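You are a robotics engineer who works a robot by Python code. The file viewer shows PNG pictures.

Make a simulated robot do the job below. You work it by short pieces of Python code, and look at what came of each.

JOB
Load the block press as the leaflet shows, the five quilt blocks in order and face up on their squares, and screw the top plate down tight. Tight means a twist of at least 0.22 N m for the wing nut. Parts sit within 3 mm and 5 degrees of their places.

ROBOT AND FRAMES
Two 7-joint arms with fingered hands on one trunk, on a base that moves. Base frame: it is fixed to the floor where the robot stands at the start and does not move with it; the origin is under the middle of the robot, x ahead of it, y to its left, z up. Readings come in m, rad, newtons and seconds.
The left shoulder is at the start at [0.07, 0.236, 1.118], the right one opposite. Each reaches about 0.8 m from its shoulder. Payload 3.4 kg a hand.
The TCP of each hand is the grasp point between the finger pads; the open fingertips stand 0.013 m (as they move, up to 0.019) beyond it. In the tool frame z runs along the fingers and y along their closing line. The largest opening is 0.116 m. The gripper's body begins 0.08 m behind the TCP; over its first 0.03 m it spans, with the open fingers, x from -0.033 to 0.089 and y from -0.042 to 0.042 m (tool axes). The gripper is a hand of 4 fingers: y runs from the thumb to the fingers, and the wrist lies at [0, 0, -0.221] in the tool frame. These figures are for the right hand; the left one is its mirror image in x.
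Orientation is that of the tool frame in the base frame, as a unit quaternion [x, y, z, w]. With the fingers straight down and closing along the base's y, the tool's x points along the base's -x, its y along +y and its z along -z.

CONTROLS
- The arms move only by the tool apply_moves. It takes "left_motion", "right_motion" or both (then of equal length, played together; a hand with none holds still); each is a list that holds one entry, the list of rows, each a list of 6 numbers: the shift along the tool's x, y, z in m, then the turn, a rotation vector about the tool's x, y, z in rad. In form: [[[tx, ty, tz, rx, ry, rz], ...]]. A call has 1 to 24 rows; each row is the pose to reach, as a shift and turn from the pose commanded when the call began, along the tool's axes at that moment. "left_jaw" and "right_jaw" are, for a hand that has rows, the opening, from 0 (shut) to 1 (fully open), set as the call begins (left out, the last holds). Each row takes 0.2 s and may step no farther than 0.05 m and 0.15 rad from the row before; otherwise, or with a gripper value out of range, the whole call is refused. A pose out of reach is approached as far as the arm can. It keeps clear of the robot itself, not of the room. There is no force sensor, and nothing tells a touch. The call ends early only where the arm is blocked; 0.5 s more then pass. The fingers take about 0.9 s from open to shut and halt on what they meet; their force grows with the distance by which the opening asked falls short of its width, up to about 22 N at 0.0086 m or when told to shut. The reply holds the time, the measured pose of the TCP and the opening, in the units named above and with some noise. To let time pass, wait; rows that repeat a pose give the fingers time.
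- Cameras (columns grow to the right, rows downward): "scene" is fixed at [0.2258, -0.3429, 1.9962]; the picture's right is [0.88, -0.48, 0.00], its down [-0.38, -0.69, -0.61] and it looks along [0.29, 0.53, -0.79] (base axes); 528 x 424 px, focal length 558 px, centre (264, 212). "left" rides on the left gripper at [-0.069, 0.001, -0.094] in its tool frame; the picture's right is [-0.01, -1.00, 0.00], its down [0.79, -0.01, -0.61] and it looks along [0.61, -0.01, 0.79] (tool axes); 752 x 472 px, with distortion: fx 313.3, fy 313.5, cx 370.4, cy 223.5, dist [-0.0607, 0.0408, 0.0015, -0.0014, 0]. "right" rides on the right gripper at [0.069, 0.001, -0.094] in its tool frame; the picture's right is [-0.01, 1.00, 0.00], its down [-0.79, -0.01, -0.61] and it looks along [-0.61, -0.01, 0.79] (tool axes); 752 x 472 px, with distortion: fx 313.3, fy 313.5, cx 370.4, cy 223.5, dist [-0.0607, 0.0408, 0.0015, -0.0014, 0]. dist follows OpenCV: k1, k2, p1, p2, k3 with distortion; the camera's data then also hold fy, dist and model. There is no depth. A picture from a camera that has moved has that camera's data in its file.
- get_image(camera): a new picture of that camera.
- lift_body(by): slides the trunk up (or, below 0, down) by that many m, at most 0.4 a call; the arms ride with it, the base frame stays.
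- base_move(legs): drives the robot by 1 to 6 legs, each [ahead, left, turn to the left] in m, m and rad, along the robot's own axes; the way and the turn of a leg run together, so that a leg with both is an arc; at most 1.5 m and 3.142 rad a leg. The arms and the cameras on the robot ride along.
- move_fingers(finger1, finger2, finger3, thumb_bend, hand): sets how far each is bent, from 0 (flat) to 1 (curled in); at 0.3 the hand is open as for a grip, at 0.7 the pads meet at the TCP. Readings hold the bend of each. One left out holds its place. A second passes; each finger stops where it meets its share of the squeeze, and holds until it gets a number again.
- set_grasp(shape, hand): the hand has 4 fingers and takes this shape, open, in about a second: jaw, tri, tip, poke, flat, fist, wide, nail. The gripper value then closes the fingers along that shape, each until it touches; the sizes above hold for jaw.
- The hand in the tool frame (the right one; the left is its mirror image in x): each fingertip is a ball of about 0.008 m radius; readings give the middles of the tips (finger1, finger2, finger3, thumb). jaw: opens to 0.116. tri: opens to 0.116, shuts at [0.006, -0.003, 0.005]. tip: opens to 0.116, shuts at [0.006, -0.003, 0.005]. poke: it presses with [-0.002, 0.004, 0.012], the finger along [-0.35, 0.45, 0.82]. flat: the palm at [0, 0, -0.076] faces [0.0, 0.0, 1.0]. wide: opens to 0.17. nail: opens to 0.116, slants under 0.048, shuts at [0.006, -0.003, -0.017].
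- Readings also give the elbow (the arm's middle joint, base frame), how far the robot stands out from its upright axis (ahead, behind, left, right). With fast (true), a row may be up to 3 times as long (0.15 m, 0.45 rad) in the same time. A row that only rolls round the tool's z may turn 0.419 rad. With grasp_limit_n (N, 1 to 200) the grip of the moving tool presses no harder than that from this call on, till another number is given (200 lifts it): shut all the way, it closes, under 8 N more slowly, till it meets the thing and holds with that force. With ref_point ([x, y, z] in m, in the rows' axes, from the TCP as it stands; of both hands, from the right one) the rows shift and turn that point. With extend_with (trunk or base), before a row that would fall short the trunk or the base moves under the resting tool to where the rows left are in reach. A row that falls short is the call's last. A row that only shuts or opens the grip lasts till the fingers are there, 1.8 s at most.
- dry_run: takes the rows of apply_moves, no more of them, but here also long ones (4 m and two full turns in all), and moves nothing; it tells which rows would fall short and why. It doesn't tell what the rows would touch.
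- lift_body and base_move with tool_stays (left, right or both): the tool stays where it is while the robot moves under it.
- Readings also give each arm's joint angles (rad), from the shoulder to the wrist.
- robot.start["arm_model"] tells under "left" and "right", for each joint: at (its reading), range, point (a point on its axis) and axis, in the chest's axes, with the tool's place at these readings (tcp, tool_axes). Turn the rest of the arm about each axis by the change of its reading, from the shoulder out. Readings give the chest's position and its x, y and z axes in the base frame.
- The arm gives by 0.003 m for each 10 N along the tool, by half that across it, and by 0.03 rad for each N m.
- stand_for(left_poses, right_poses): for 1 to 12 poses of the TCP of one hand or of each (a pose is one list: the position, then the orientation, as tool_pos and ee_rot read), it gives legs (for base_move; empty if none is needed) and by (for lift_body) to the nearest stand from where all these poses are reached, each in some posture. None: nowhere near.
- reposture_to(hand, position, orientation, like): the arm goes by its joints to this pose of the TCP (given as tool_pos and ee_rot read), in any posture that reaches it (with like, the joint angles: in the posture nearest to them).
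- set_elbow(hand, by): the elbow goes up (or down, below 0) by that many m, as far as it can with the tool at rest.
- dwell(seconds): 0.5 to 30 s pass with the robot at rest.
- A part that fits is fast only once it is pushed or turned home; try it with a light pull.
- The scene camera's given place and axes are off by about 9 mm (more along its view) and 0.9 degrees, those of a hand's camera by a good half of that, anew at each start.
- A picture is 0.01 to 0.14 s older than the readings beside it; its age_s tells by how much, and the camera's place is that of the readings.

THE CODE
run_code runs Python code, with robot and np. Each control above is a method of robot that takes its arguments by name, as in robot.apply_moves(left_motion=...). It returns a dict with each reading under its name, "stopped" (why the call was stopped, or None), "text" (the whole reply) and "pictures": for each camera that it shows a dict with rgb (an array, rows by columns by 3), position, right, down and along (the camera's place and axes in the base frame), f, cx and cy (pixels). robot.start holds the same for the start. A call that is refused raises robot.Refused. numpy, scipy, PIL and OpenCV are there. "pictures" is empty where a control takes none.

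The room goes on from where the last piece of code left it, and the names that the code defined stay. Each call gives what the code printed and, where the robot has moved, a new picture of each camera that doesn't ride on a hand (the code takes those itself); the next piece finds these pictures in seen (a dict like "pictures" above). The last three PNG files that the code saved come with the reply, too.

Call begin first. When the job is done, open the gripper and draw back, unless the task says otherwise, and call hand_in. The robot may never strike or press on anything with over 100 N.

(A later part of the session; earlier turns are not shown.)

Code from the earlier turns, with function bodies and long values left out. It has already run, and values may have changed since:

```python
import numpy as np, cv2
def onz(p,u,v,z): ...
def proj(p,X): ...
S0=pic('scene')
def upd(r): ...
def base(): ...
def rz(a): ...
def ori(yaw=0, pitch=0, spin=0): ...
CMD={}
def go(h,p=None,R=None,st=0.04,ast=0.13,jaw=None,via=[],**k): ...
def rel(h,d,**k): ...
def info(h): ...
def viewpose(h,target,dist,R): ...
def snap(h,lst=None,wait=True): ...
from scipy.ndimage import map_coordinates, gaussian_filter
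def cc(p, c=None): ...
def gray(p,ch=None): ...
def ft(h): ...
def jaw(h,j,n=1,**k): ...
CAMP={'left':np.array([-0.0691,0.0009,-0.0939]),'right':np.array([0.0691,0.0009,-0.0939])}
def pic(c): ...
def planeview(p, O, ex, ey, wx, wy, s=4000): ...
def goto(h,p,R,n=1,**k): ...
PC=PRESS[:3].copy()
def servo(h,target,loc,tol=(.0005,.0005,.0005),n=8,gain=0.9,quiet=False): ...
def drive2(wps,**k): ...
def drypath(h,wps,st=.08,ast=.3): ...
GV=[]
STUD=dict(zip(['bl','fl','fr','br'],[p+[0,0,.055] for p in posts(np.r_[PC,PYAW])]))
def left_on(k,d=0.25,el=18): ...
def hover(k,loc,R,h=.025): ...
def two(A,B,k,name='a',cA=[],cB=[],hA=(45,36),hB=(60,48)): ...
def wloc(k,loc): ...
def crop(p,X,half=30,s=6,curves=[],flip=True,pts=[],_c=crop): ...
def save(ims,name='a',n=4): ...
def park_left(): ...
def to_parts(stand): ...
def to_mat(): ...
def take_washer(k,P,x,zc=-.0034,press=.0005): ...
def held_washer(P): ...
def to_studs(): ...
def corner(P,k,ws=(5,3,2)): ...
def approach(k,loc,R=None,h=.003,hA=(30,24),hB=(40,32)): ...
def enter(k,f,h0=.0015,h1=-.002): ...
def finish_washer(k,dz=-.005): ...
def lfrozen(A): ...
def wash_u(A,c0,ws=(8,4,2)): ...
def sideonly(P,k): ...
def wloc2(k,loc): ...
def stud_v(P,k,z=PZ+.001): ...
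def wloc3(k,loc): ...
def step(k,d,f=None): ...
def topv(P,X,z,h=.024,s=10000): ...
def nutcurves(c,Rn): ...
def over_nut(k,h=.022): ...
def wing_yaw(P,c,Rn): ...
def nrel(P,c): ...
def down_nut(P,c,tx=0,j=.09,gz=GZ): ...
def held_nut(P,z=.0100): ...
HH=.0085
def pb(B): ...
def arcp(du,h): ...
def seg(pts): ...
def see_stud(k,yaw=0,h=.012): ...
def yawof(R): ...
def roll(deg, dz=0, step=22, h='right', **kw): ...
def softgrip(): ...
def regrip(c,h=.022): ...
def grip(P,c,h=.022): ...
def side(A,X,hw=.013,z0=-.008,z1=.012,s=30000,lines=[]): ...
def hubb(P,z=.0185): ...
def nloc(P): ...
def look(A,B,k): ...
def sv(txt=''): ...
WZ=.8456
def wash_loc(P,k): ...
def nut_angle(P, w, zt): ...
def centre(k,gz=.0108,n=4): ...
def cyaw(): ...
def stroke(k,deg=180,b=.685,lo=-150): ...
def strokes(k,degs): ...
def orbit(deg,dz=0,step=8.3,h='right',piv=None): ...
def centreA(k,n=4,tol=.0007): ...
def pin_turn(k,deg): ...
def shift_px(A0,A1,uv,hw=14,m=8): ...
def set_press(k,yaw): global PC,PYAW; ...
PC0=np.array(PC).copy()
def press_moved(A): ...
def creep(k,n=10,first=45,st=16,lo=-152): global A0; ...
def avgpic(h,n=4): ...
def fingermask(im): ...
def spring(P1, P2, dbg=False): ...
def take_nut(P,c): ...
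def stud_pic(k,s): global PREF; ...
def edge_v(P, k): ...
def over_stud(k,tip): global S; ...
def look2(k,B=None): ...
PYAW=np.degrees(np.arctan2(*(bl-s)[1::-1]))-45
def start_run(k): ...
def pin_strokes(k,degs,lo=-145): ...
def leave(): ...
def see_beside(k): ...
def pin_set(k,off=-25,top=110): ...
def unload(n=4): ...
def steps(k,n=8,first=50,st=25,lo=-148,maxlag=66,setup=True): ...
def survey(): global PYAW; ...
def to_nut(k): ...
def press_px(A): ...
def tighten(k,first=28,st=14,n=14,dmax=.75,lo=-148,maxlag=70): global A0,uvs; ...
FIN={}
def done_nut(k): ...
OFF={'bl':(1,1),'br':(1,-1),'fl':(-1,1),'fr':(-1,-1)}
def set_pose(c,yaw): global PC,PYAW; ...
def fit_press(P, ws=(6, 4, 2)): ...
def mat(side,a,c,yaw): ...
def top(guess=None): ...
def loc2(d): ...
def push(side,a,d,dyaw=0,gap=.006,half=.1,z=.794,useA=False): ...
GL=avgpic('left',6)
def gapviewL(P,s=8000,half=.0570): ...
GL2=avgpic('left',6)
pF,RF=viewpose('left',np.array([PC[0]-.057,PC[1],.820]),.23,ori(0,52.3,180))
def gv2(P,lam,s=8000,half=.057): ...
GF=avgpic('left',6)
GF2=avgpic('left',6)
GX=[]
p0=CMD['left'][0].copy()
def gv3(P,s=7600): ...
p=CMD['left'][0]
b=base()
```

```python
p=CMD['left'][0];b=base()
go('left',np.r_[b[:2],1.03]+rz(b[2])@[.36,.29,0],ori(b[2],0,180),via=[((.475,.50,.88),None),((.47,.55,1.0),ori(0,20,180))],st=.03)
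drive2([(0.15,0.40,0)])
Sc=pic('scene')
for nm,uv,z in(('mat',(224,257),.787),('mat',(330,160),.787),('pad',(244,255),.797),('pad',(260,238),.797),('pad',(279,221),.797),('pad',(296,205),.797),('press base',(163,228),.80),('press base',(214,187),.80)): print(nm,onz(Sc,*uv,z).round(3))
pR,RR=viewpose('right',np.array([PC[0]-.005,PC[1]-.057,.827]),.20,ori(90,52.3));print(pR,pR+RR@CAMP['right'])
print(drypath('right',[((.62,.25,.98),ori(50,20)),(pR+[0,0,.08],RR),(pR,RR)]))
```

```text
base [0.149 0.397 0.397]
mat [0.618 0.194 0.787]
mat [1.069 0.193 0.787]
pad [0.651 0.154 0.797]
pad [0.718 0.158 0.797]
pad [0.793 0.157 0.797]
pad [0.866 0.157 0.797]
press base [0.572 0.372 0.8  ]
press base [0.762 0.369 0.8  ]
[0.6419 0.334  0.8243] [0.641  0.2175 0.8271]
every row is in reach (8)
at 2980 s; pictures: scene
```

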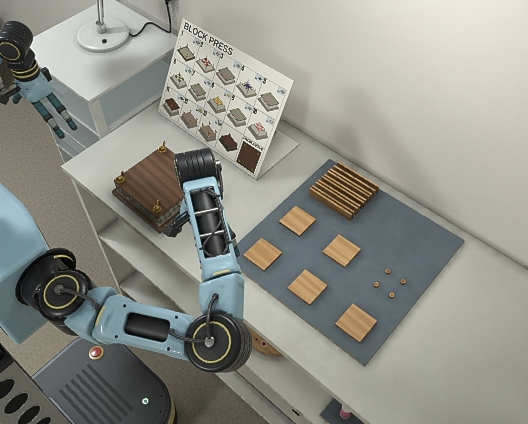

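```python
pR,RR=viewpose('right',np.array([PC[0]-.005,PC[1]-.057,.825]),.225,ori(90,52.3))
go('right',pR+[0,0,.06],RR,via=[((.62,.25,.98),ori(50,20))],st=.03,jaw=1.0);goto('right',pR,RR,st=.01);GR=avgpic('right',6);print(GR['position']);info('right')
go('right',(.62,.25,.98),ori(50,20),via=[(pR+[0,0,.08],RR)],st=.03)
def edges(P,lam,zs):
    n=rz(PYAW)@np.array(lam,float);ex=np.cross([0,0,1],n);q=cc(P);g=np.log(gray(P)+8)
    def prof(depth,xs,z,dz=.0005):
        return np.mean([map_coordinates(g,proj(q,PC+depth*n+np.outer(xs,ex)+[0,0,z+d]).T[::-1],order=3) for d in(-dz,0,dz)],0)
    def edge(depth,x0,z,sg,w=.0035):
        xs=np.arange(x0-w,x0+w,.00005);d=sg*np.gradient(gaussian_filter(prof(depth,xs,z),6));i=np.argmax(d);return xs[i],d[i]*20
    out=[]
    for z in zs:
        # the height at which the block's band is darkest
        zz=np.arange(z-.0025,z+.0025,.0002);z=zz[np.argmin([prof(.057,np.arange(-.05,.05,.001),t,0.0002).mean() for t in zz])]
        a,b=edge(.057,-.0565,z,-1),edge(.057,.0565,z,1);out.append((round(z*1000,1),round((a[0]+b[0])*500,2),round((b[0]-a[0])*1000,1),round(min(a[1],b[1]),2)))
    zz=np.arange(.026,.033,.0002);z=zz[np.argmin([prof(.075,np.array([-.076,-.074,.074,.076]),t).mean() for t in zz])]
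    s=[(edge(.075,c-.0056,z,-1)[0]+edge(.075,c+.0056,z,1)[0])/2 for c in(-.075,.075)];m=np.mean(s)*1000
    print(lam,'sleeves mid',round(m,2),'span',round((s[1]-s[0])*1000,2),'| blocks (z, offset to the right, width, contrast)',[(float(o[0]),round(float(o[1]-m),2),float(o[2]),float(o[3])) for o in out])
ZS=[.0008,.0077,.0145,.0215,.0285]
for P_,lam in((GL,(0,1,0)),(GL2,(0,1,0)),(GR,(0,-1,0)),(GF,(-1,0,0)),(GF2,(-1,0,0))): edges(P_,lam,ZS)
save([gv2(GR,(0,-1,0)),gv2(GL,(0,1,0))],n=1)
```

```text
[0.6402 0.193  0.8247]
right pos [0.6415 0.3093 0.8223] err [-0.4515  0.221  -0.0549] roterr [ 0.25 -0.16 -0.01] gap 0.116 q [0.969, 0.873, -1.262, 1.553, 2.075, -0.948, -2.854] elb [ 0.388 -0.029  1.021] chest 1.124
(0, 1, 0) sleeves mid -0.43 span 150.0 | blocks (z, offset to the right, width, contrast) [(-0.5, 0.51, 116.6, 0.01), (6.6, -1.87, 113.5, 0.18), (13.8, -1.32, 113.5, 0.27), (21.4, -1.07, 113.0, 0.85), (28.4, -1.54, 113.3, 0.61)]
(0, 1, 0) sleeves mid -0.79 span 150.12 | blocks (z, offset to the right, width, contrast) [(0.7, -0.86, 113.6, 0.29), (8.0, -1.78, 113.2, 0.74), (15.2, -1.26, 113.2, 0.33), (22.6, -1.21, 113.7, 0.17), (29.2, -1.88, 113.0, 0.01)]
(0, -1, 0) sleeves mid 0.62 span 150.25 | blocks (z, offset to the right, width, contrast) [(-0.7, -1.02, 115.5, 0.0), (5.2, -1.39, 112.2, 0.01), (12.4, -3.77, 112.3, -0.0), (22.0, 2.33, 112.7, 0.22), (29.8, 1.93, 112.2, 0.95)]
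(-1, 0, 0) sleeves mid 0.01 span 149.73 | blocks (z, offset to the right, width, contrast) [(0.7, 2.44, 112.4, 0.0), (7.8, -1.06, 113.6, 0.07), (14.8, -0.78, 112.0, 0.36), (22.6, -0.63, 111.6, 0.4), (29.4, -0.83, 111.6, 0.55)]
(-1, 0, 0) sleeves mid 0.46 span 150.52 | blocks (z, offset to the right, width, contrast) [(1.5, -1.08, 113.0, 0.27), (8.0, -1.66, 112.4, 0.42), (15.2, -0.76, 112.6, 0.31), (23.8, -1.66, 112.5, 0.02), (26.0, 0.22, 117.8, 0.01)]
at 2991 s; pictures: scene, a.png
```

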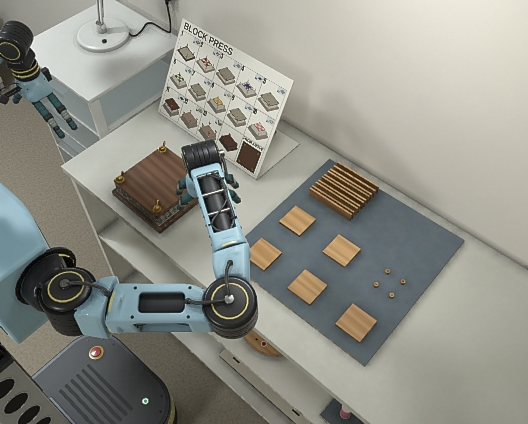

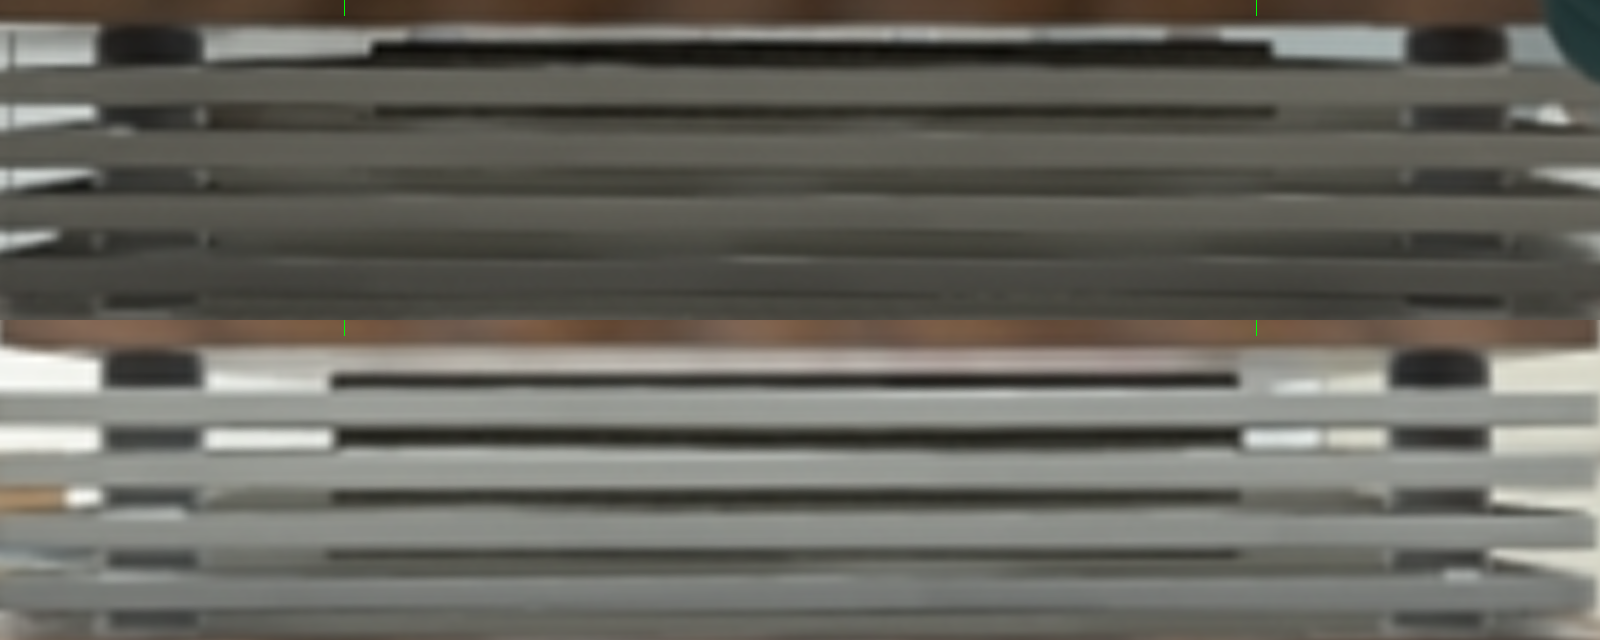

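```python
def card_edges(P,lam):
    n=rz(PYAW)@np.array(lam,float);ex=np.cross([0,0,1],n);q=cc(P);g=(gray(P)/255)
    def prof(depth,xs,z,dz=.0008):
        return np.mean([map_coordinates(g,proj(q,PC+depth*n+np.outer(xs,ex)+[0,0,z+d]).T[::-1],order=3) for d in(-dz,0,dz)],0)
    def edge(depth,x0,z,w=.004):
        xs=np.arange(x0-w,x0+w,.00005);d=np.abs(np.gradient(gaussian_filter(prof(depth,xs,z),6)));i=np.argmax(d);return xs[i]*1000,d[i]*20
    for nm,z in(('c1',.0045),('c2',.0114),('c3',.0183),('c4',.0252),('plate',.037)):
        a,b=edge(.087,-.09,z),edge(.087,.09,z);print('   ',nm,'mid',round((a[0]+b[0])/2,2),'width',round(b[0]-a[0],1),round(min(a[1],b[1]),2))
def wide(P,lam,depth=.087,s=9000):
    n=rz(PYAW)@np.array(lam,float);ex=np.cross([0,0,1],n)
    im=planeview(P,PC+depth*n,ex,(0,0,-1),(-.105,.105),(-.046,.006),s).copy()
    for v in(-.09,.09,-.075,.075): cv2.line(im,(int((v+.105)*s),0),(int((v+.105)*s),25),(0,255,0),1)
    return im
ims=[]
for P_,lam in((GL,(0,1,0)),(GR,(0,-1,0)),(GF,(-1,0,0))): print(lam);card_edges(P_,lam);ims.append(wide(P_,lam))
now=(PC.copy(),PYAW);set_pose(PC0,-.55);print('before')
for P_ in GV[2:]: edges(P_,(-1,0,0),ZS);card_edges(P_,(-1,0,0))
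ims.append(wide(GV[3],(-1,0,0)));set_pose(*now);save(ims,n=1)
```

```text
(0, 1, 0)
    c1 mid -1.13 width 179.3 0.24
    c2 mid -1.2 width 179.4 0.08
    c3 mid -1.3 width 179.4 0.04
    c4 mid -0.98 width 179.7 0.18
    plate mid -0.13 width 178.0 0.37
(0, -1, 0)
    c1 mid 0.87 width 178.6 0.31
    c2 mid 1.17 width 178.6 0.06
    c3 mid 1.15 width 178.4 0.13
    c4 mid 2.12 width 180.8 0.07
    plate mid -2.0 width 177.2 0.01
(-1, 0, 0)
    c1 mid -0.83 width 178.2 0.47
    c2 mid -0.83 width 178.1 0.21
    c3 mid -0.85 width 177.9 0.05
    c4 mid -1.88 width 180.0 0.28
    plate mid -0.48 width 180.3 0.44
before
(-1, 0, 0) sleeves mid -0.48 span 151.0 | blocks (z, offset to the right, width, contrast) [(1.5, -0.39, 113.0, 0.56), (8.2, -0.29, 112.6, 0.44), (15.6, 0.66, 113.2, 0.11), (23.8, 0.81, 118.2, 0.02), (26.0, 0.26, 113.9, 0.02)]
    c1 mid 0.8 width 177.9 0.34
    c2 mid 0.65 width 177.4 0.32
    c3 mid 0.75 width 177.4 0.3
    c4 mid 0.5 width 176.8 0.37
    plate mid 1.1 width 177.8 0.4
(-1, 0, 0) sleeves mid -0.16 span 150.82 | blocks (z, offset to the right, width, contrast) [(0.1, -0.01, 116.7, 0.03), (7.2, -0.31, 113.2, 0.25), (14.8, 0.66, 112.9, 0.52), (22.2, 0.71, 113.0, 0.34), (29.0, -0.21, 112.8, 0.51)]
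    c1 mid 0.22 width 179.7 0.35
    c2 mid 0.05 width 179.1 0.28
    c3 mid 0.15 width 179.1 0.28
    c4 mid -0.1 width 178.4 0.32
    plate mid 0.5 width 179.5 0.37
at 2991 s; pictures: a.png
```

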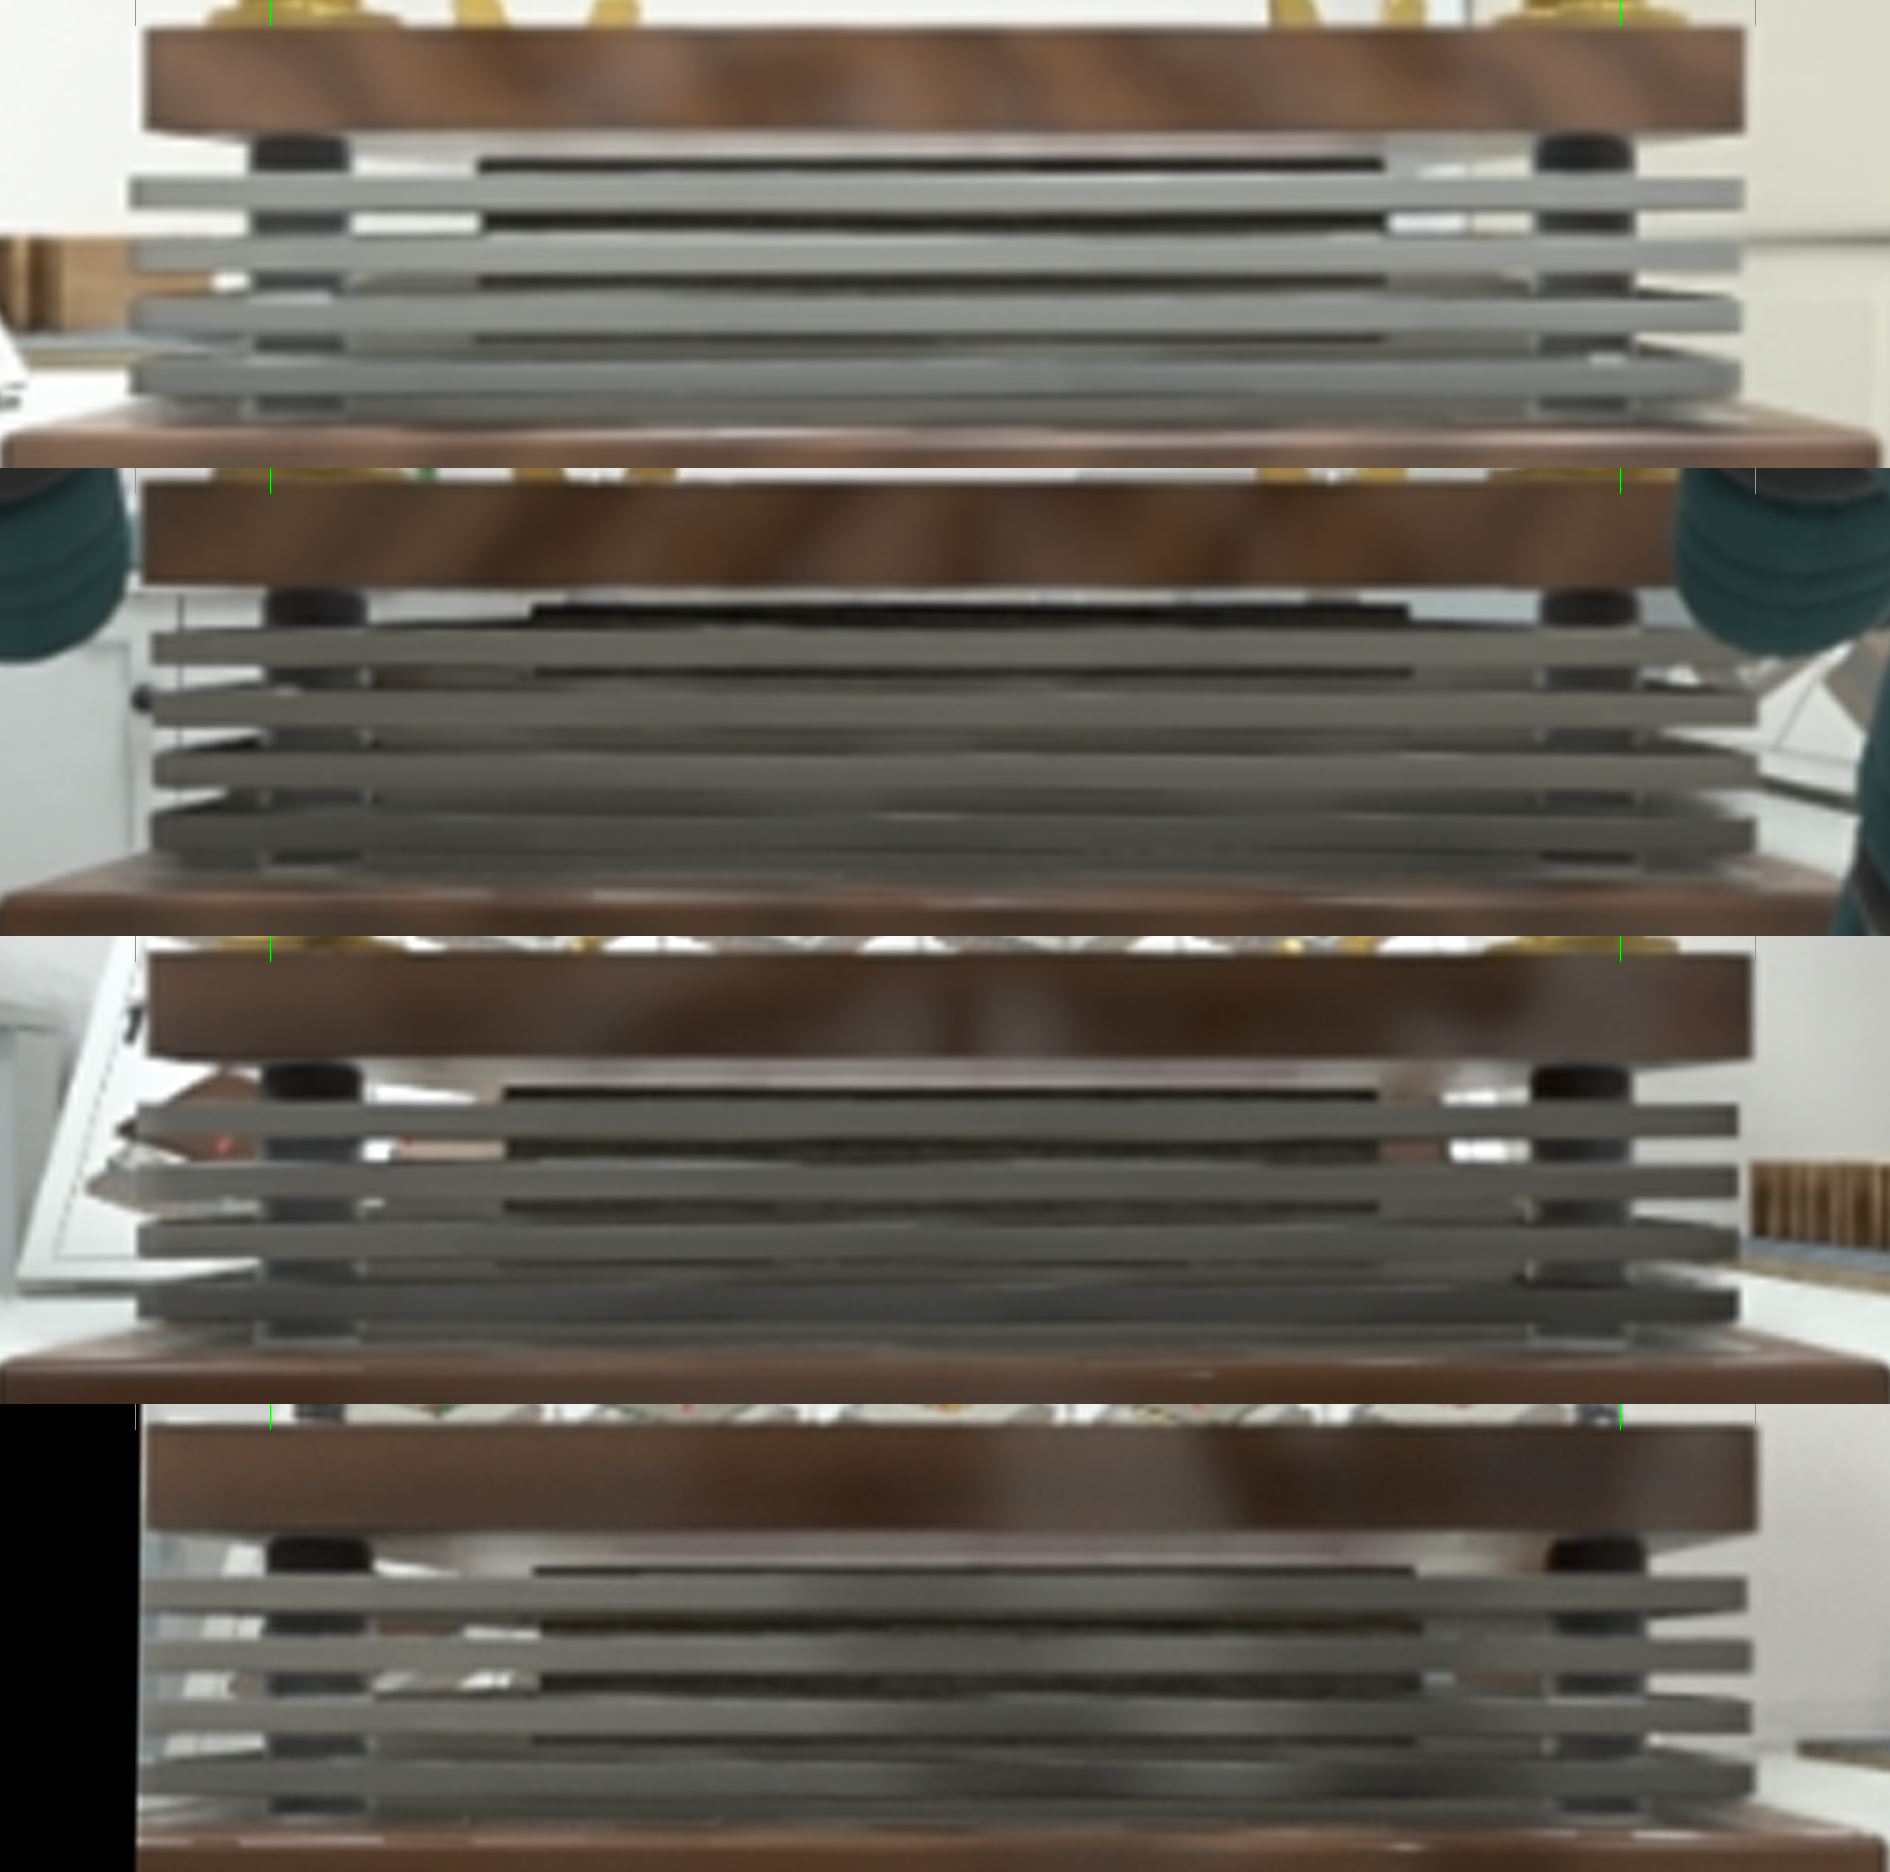

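```python
b=base();go('left',np.r_[b[:2],1.03]+rz(b[2])@[.31,.29,0],ori(b[2],0,180),st=.03)
go('right',np.r_[b[:2],0.99]+rz(b[2])@[.40,-.26,0],ori(b[2]),st=.03)
drive2([(0.15,0.56,0),(0.2,0.56,0)])
def nudge(side,depth,z=.8100,look=None):
    n=rz(PYAW)@np.r_[side,0];X=np.r_[PC[:2],z]+.0905*n;y=np.degrees(np.arctan2(n[1],n[0]));R=ori(y,-6);ball=np.array([.019,0,.0047])
    def tcp(g): return X+(.008+g)*n-R@ball
    p=tcp(.008);q=CMD['right'][0]
    go('right',(p[0],p[1],.93),R,via=[((q[0],q[1],max(q[2],.95)),None)],st=.03);jaw('right',.55,grasp_limit_n=200)
    goto('right',tcp(.014)+[0,0,.01],R,st=.015);goto('right',tcp(.006),R,st=.005)
    def f(P): return P['tool'][0]-tcp(.005)
    B0,d=servo('right',(0,0,0),f,tol=(.001,.001,.0005),n=3,gain=.8)
    rel('right',-(.005+depth)*n,st=.001,check=False);B=snap('right');print('reached',round(float(-(B['tool'][0]-tcp(0))@n*1000),2),'z',round(float((B['tool'][0]-tcp(0))[2]*1000),2));ft('right')
    rel('right',.014*n,st=.004,check=False);rel('right',(0,0,.12),st=.02);return B0,B
B0,B=nudge((1,0),.004)
P,im=top();fit_press(P,ws=(8,4,2));save([im,B['rgb'][::-1,::-1]])
```

```text
base [ 0.2    0.567 -0.118]
servo 2 [ 0.97 -0.2  -0.65]
reached 3.23 z -0.07
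jaw gap 0.064 bend [0.48, 0.48, 0.48, 0.48] [[19.2, 39.5, 5.5], [-19.4, 39.1, 5.0], [-18.2, -40.1, 5.4], [18.9, -39.1, 4.0]]
  bl [721.6 548. ] 0.23 [45]
  br [718.6 398.4] 0.11 [40]
  fl [571.7 551.2] 0.11 [40]
  fr [568.3 401.7] 0.04 [42]
press [0.645  0.4749] -1.2 from start [-1.   2.1] res 0.0003
at 3019 s; pictures: scene, a.png
```

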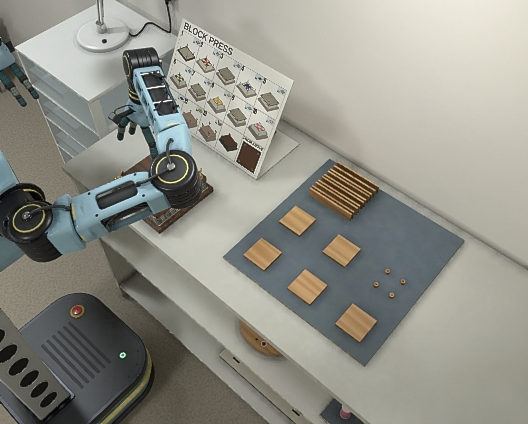

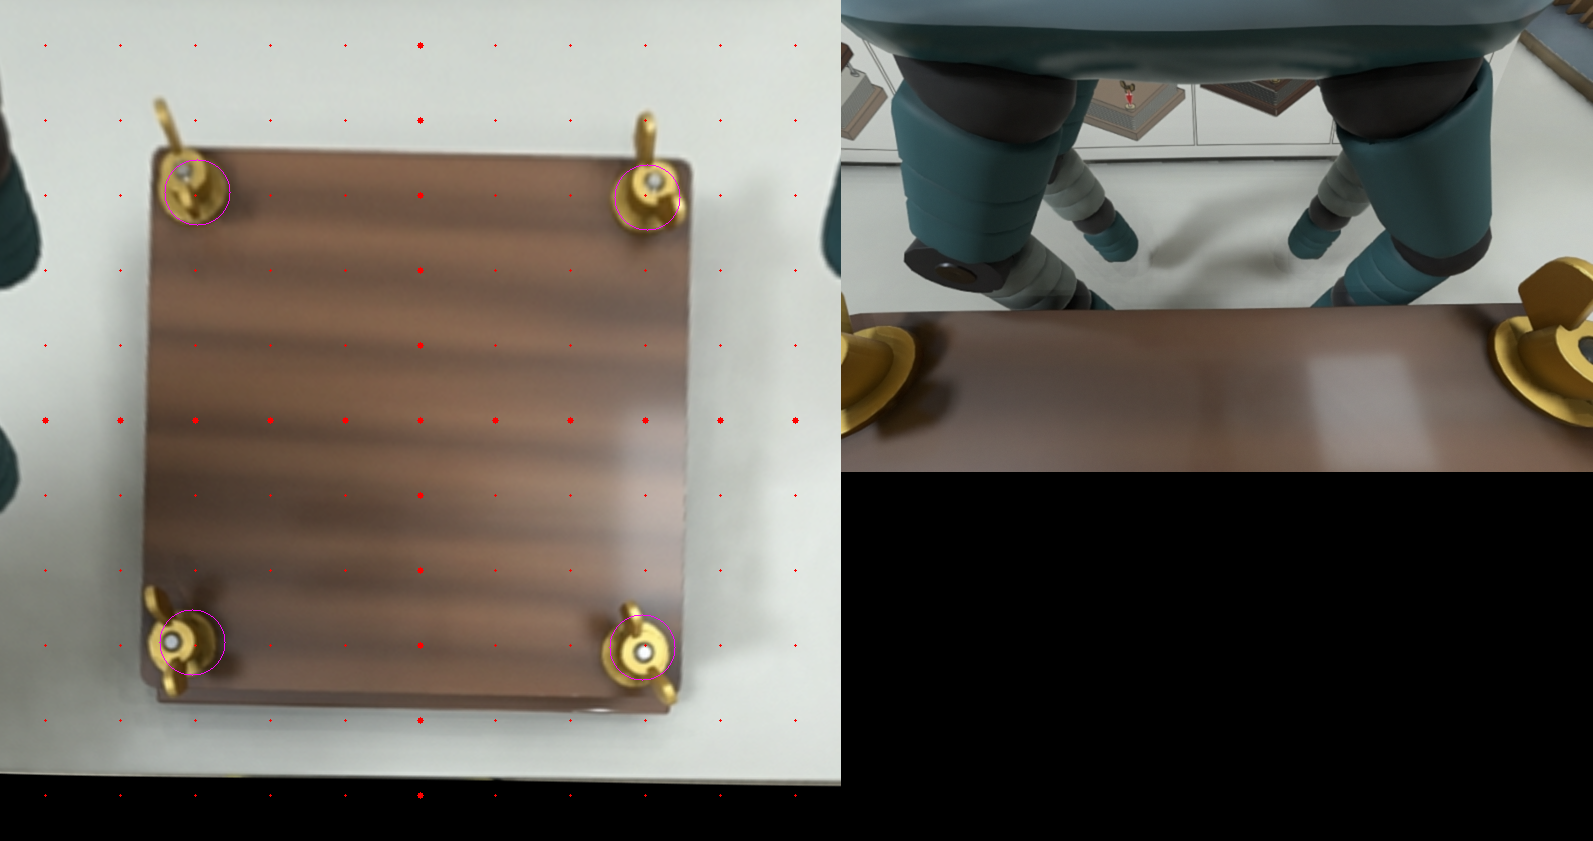

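```python
B0,B=nudge((0,1),.0055)
P,im=top();fit_press(P,ws=(8,4,2))
b=base();go('right',np.r_[b[:2],0.99]+rz(b[2])@[.40,-.26,0],ori(b[2]),st=.03)
p,R=viewpose('left',np.array([PC[0]+.006,PC[1]+.057,.826]),.27,ori(-90,52.3,180))
go('left',p+[0,0,.05],R,via=[((.57,.77,1.0),ori(-50,15,180))],st=.03);goto('left',p,R,st=.01);HL=avgpic('left',6);print(HL['position'])
rel('left',(0,.004,-.012),st=.006);HL2=avgpic('left',6);print(HL2['position'])
for P_ in(HL,HL2): edges(P_,(0,1,0),ZS);card_edges(P_,(0,1,0))
save([wide(HL,(0,1,0)),wide(HL2,(0,1,0))],n=1)
```

```text
servo 2 [ 0.03  0.7  -1.39]
reached 3.36 z 1.4
jaw gap 0.0634 bend [0.48, 0.48, 0.48, 0.48] [[19.4, 40.0, 4.2], [-19.1, 39.0, 5.0], [-19.3, -40.5, 5.0], [18.5, -39.8, 5.0]]
  bl [722.4 545.7] 0.2 [45]
  br [719.6 395.4] 0.13 [40]
  fl [571.8 548.6] 0.12 [40]
  fr [568.5 398.5] 0.04 [42]
press [0.6454 0.472 ] -1.12 from start [-0.6 -0.8] res 0.0006
[0.6516 0.8005 0.8247]
[0.6523 0.8045 0.8131]
(0, 1, 0) sleeves mid -0.43 span 150.25 | blocks (z, offset to the right, width, contrast) [(-1.3, 0.36, 117.3, 0.02), (6.0, -0.94, 114.1, 0.2), (13.2, -0.32, 113.4, 0.25), (20.8, -0.12, 112.8, 0.75), (27.8, -0.54, 113.3, 0.6)]
    c1 mid -0.2 width 179.8 0.15
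    c2 mid -0.13 width 179.5 0.02
    c3 mid -0.15 width 179.3 0.04
    c4 mid -0.05 width 179.2 0.12
    plate mid -0.08 width 179.0 0.33
(0, 1, 0) sleeves mid -0.93 span 150.55 | blocks (z, offset to the right, width, contrast) [(0.9, -0.04, 113.8, 0.35), (8.2, -0.99, 113.0, 0.84), (15.4, -0.34, 113.2, 0.38), (22.6, -0.29, 113.4, 0.12), (29.2, -0.42, 113.2, 0.11)]
    c1 mid -0.68 width 179.8 0.11
    c2 mid -0.45 width 178.9 0.17
    c3 mid -0.43 width 179.0 0.19
    c4 mid -0.4 width 178.9 0.16
    plate mid -0.53 width 178.7 0.3
at 3057 s; pictures: scene, a.png
```

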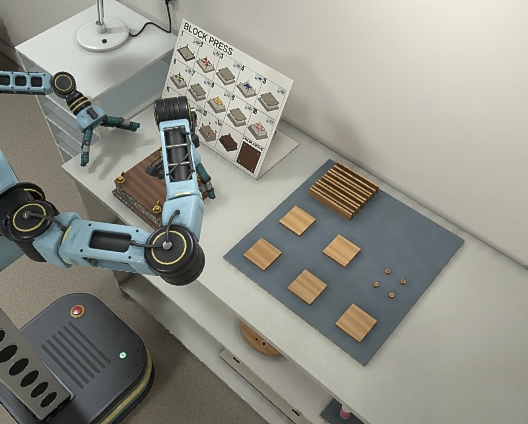

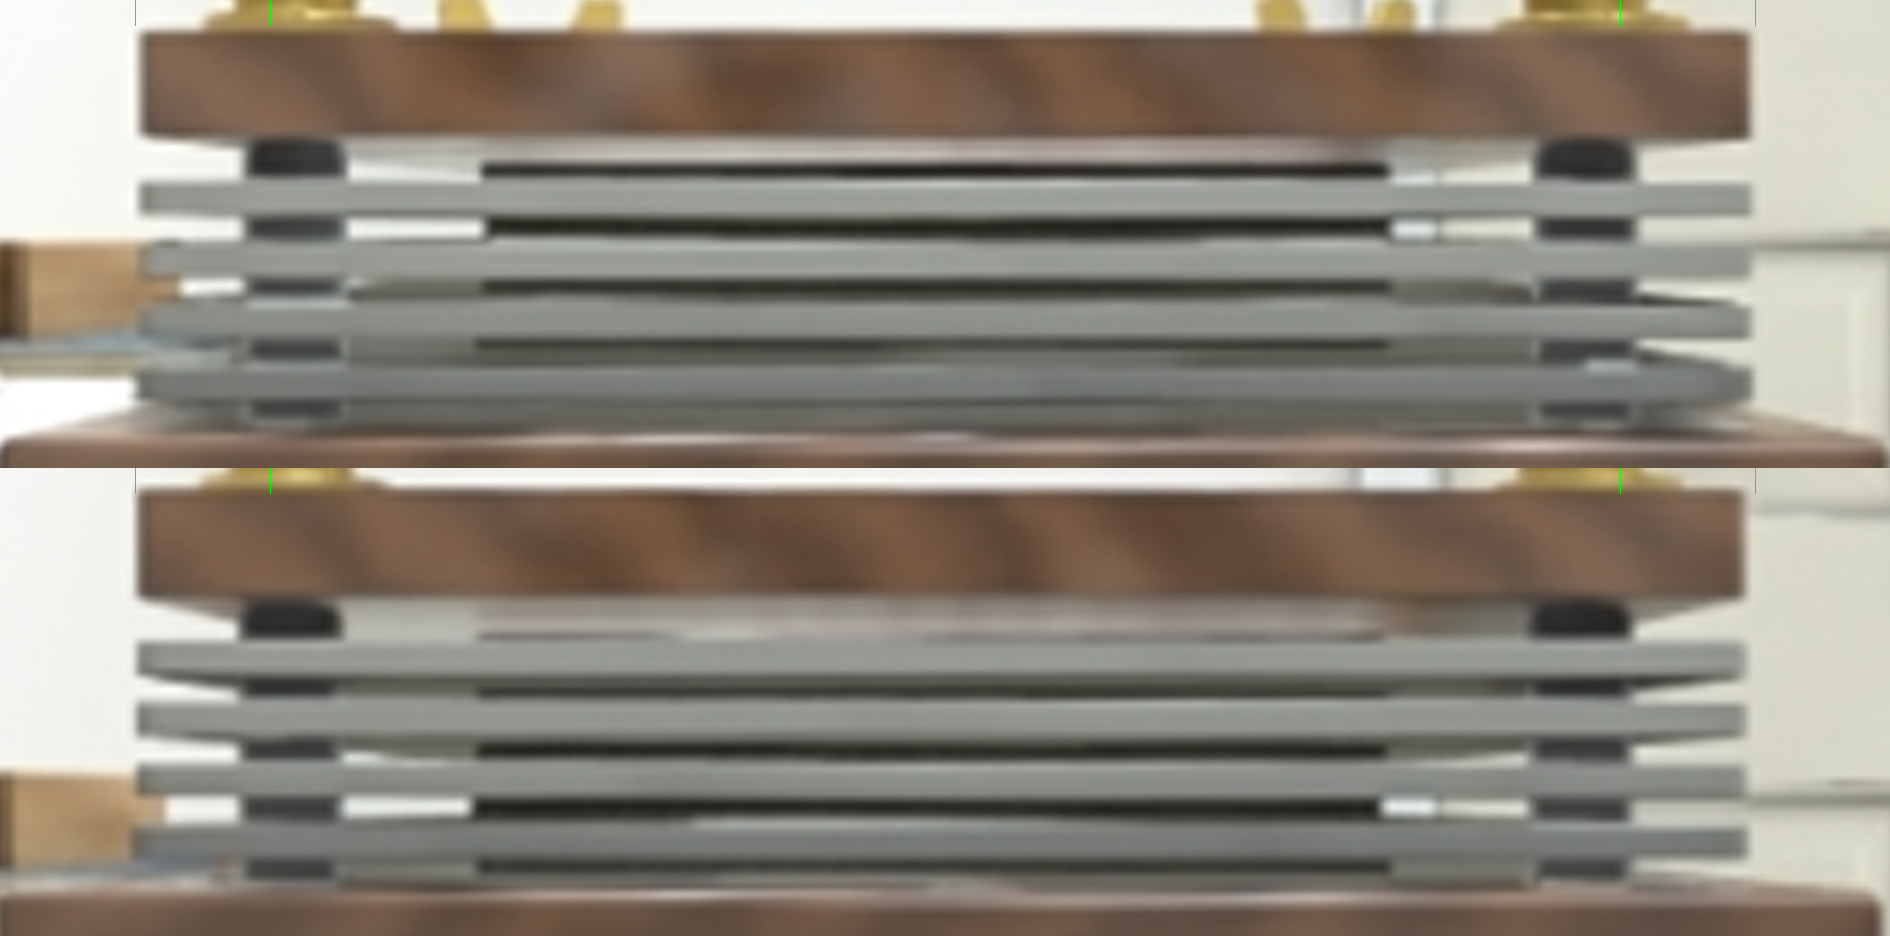

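```python
p=CMD['left'][0];b=base()
go('left',np.r_[b[:2],1.03]+rz(b[2])@[.32,.29,0],ori(b[2],0,180),via=[(p+[0,0,.10],None),((.57,.77,1.0),ori(-50,15,180))],st=.03)
go('right',np.r_[b[:2],1.03]+rz(b[2])@[.36,-.26,0],ori(b[2]),st=.03)
drive2([(0.0,0.57,0),(0.0,0.30,0)])
pF,RF=viewpose('left',np.array([PC[0]-.057,PC[1]+.005,.820]),.23,ori(0,52.3,180))
go('left',pF+[0,0,.06],RF,via=[((.42,.52,1.0),ori(0,25,180))],st=.03);goto('left',pF+[0,0,.005],RF,st=.012);HF=avgpic('left',6);print(HF['position'])
rel('left',(0,0,-.014),st=.006);HF2=avgpic('left',6);print(HF2['position'])
for P_ in(HF,HF2): edges(P_,(-1,0,0),ZS);card_edges(P_,(-1,0,0))
save([wide(HF,(-1,0,0)),wide(HF2,(-1,0,0)),cv2.resize(HF['rgb'][::-1,::-1][150:330],None,fx=2.4,fy=2.4)],n=1)
```

```text
base [-0.003  0.295  0.397]
[0.3589 0.4768 0.8263]
[0.3587 0.4763 0.8105]
(-1, 0, 0) sleeves mid -0.56 span 149.43 | blocks (z, offset to the right, width, contrast) [(0.1, 1.26, 110.8, 0.0), (7.0, -0.71, 115.5, 0.05), (14.4, 0.56, 112.3, 0.33), (22.2, 0.86, 112.0, 0.42), (28.8, 0.54, 112.0, 0.79)]
    c1 mid -0.85 width 178.5 0.37
    c2 mid -0.05 width 178.5 0.12
    c3 mid 2.15 width 182.7 0.14
    c4 mid -1.73 width 182.1 0.17
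    plate mid -0.23 width 178.2 0.54
(-1, 0, 0) sleeves mid -0.71 span 150.72 | blocks (z, offset to the right, width, contrast) [(1.7, -0.64, 113.5, 0.28), (8.4, -0.81, 112.6, 0.41), (15.4, 0.84, 113.2, 0.37), (23.8, -1.04, 112.7, 0.02), (26.0, 0.41, 116.7, 0.01)]
    c1 mid -0.38 width 180.8 0.1
    c2 mid -0.13 width 179.9 0.21
    c3 mid -0.15 width 179.8 0.37
    c4 mid -1.05 width 182.0 0.45
    plate mid -0.33 width 179.7 0.38
at 3078 s; pictures: scene, a.png
```

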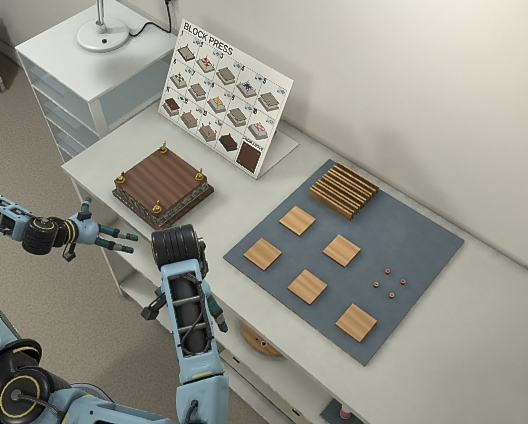

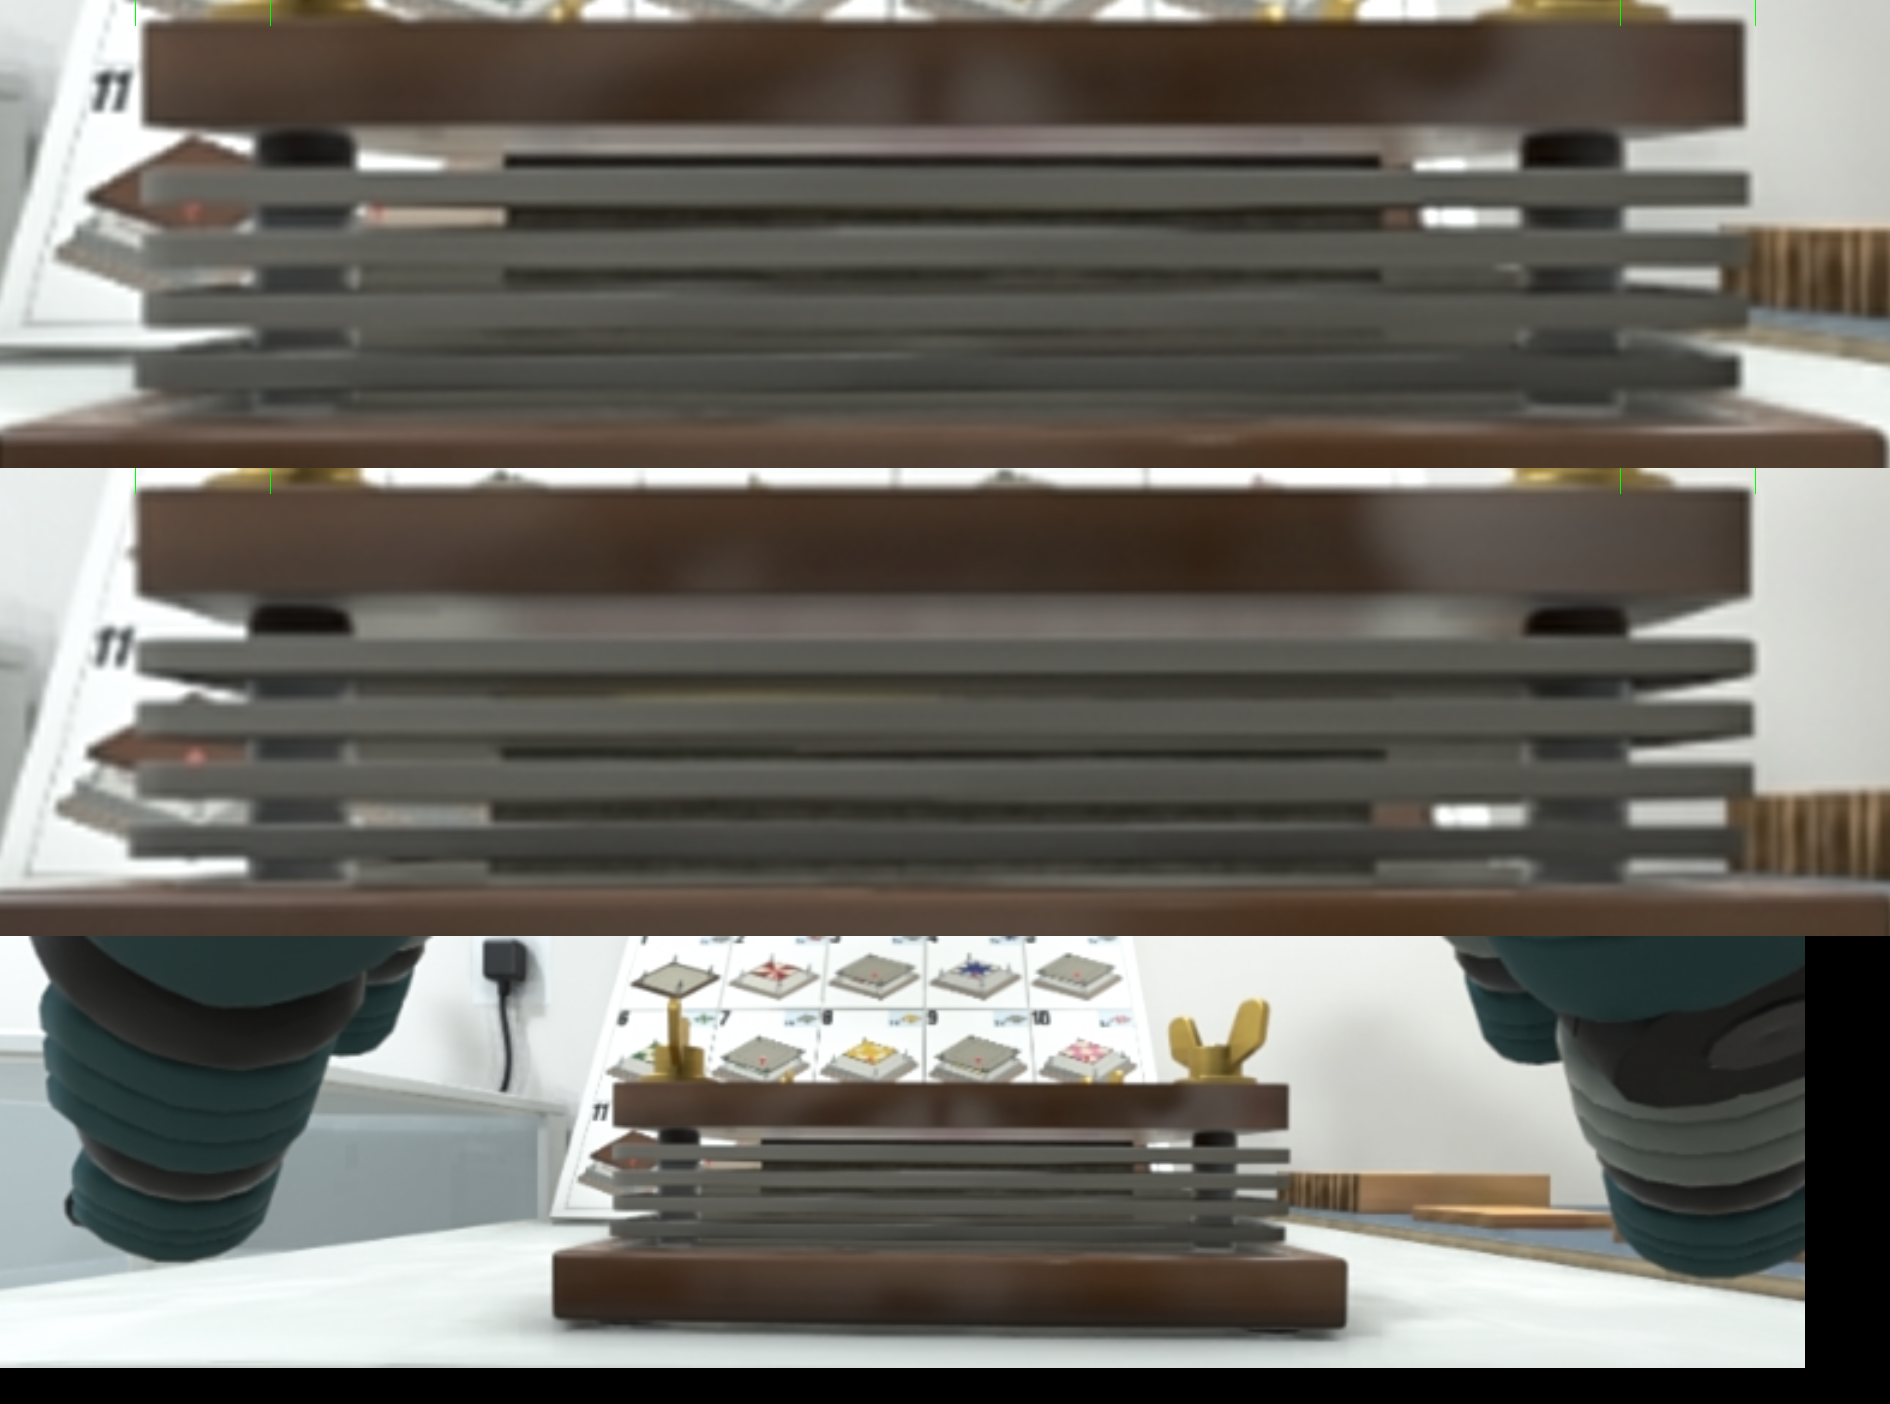

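```python
for q in OFF: print(q,'wing angle on the press now',round((nut_angle(P,STUD[q],WZ+HH)-PYAW)%180,1),'after tightening',FIN.get(q))
p=CMD['left'][0];b=base()
go('left',np.r_[b[:2],1.03]+rz(b[2])@[.36,.29,0],ori(b[2],0,180),via=[((.475,.50,.88),None),((.47,.55,1.0),ori(0,20,180))],st=.03)
jaw('right',1.0,grasp_limit_n=200);upd(robot.dwell(seconds=3));info('left');info('right')
Sc=pic('scene');save([cv2.resize(S0['rgb'],None,fx=1.7,fy=1.7),cv2.resize(Sc['rgb'],None,fx=1.7,fy=1.7)])
```

```text
bl wing angle on the press now 16.1 after tightening 15.469873037677516
br wing angle on the press now 21.1 after tightening 20.872242727487787
fl wing angle on the press now 14.1 after tightening None
fr wing angle on the press now 25.1 after tightening 9.661662519529216
left pos [0.3546 0.5867 1.0272] err [ 0.1411 -1.2077 -2.8   ] roterr [ 0.11 -0.02  0.47] gap 0.1693 q [1.494, 1.316, -1.049, 2.213, 1.831, -1.937, -0.625] elb [0.163 0.795 1.135] chest 1.126
right pos [0.3686 0.0377 1.0306] err [ 0.5811  0.427  -0.3   ] roterr [-0.02 -0.11 -0.  ] gap 0.116 q [1.751, 1.255, -1.323, 2.178, 1.866, -1.876, -0.597] elb [ 0.184 -0.185  1.152] chest 1.126
at 3085 s; pictures: scene, a.png
```

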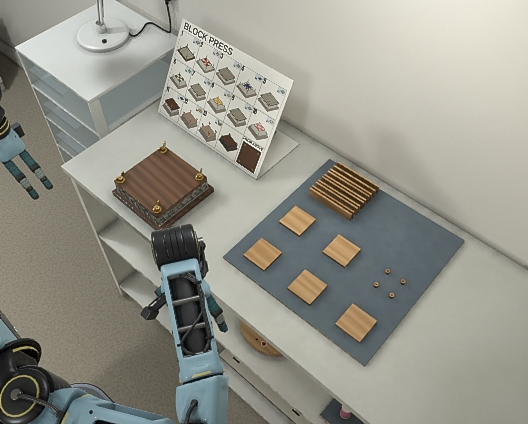

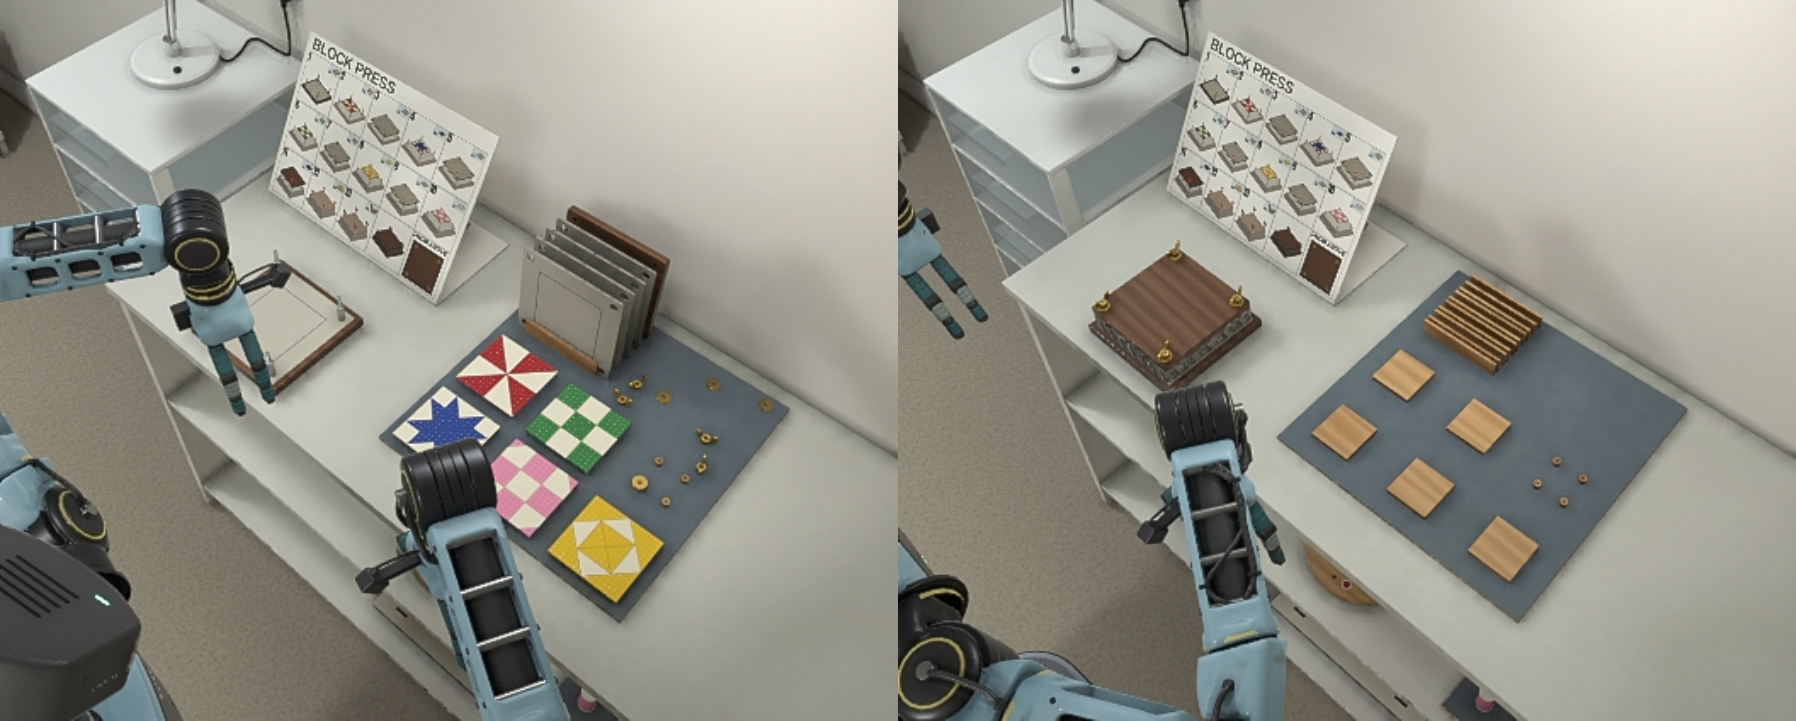

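Request:
hand_in()

```text
Handed in.
```

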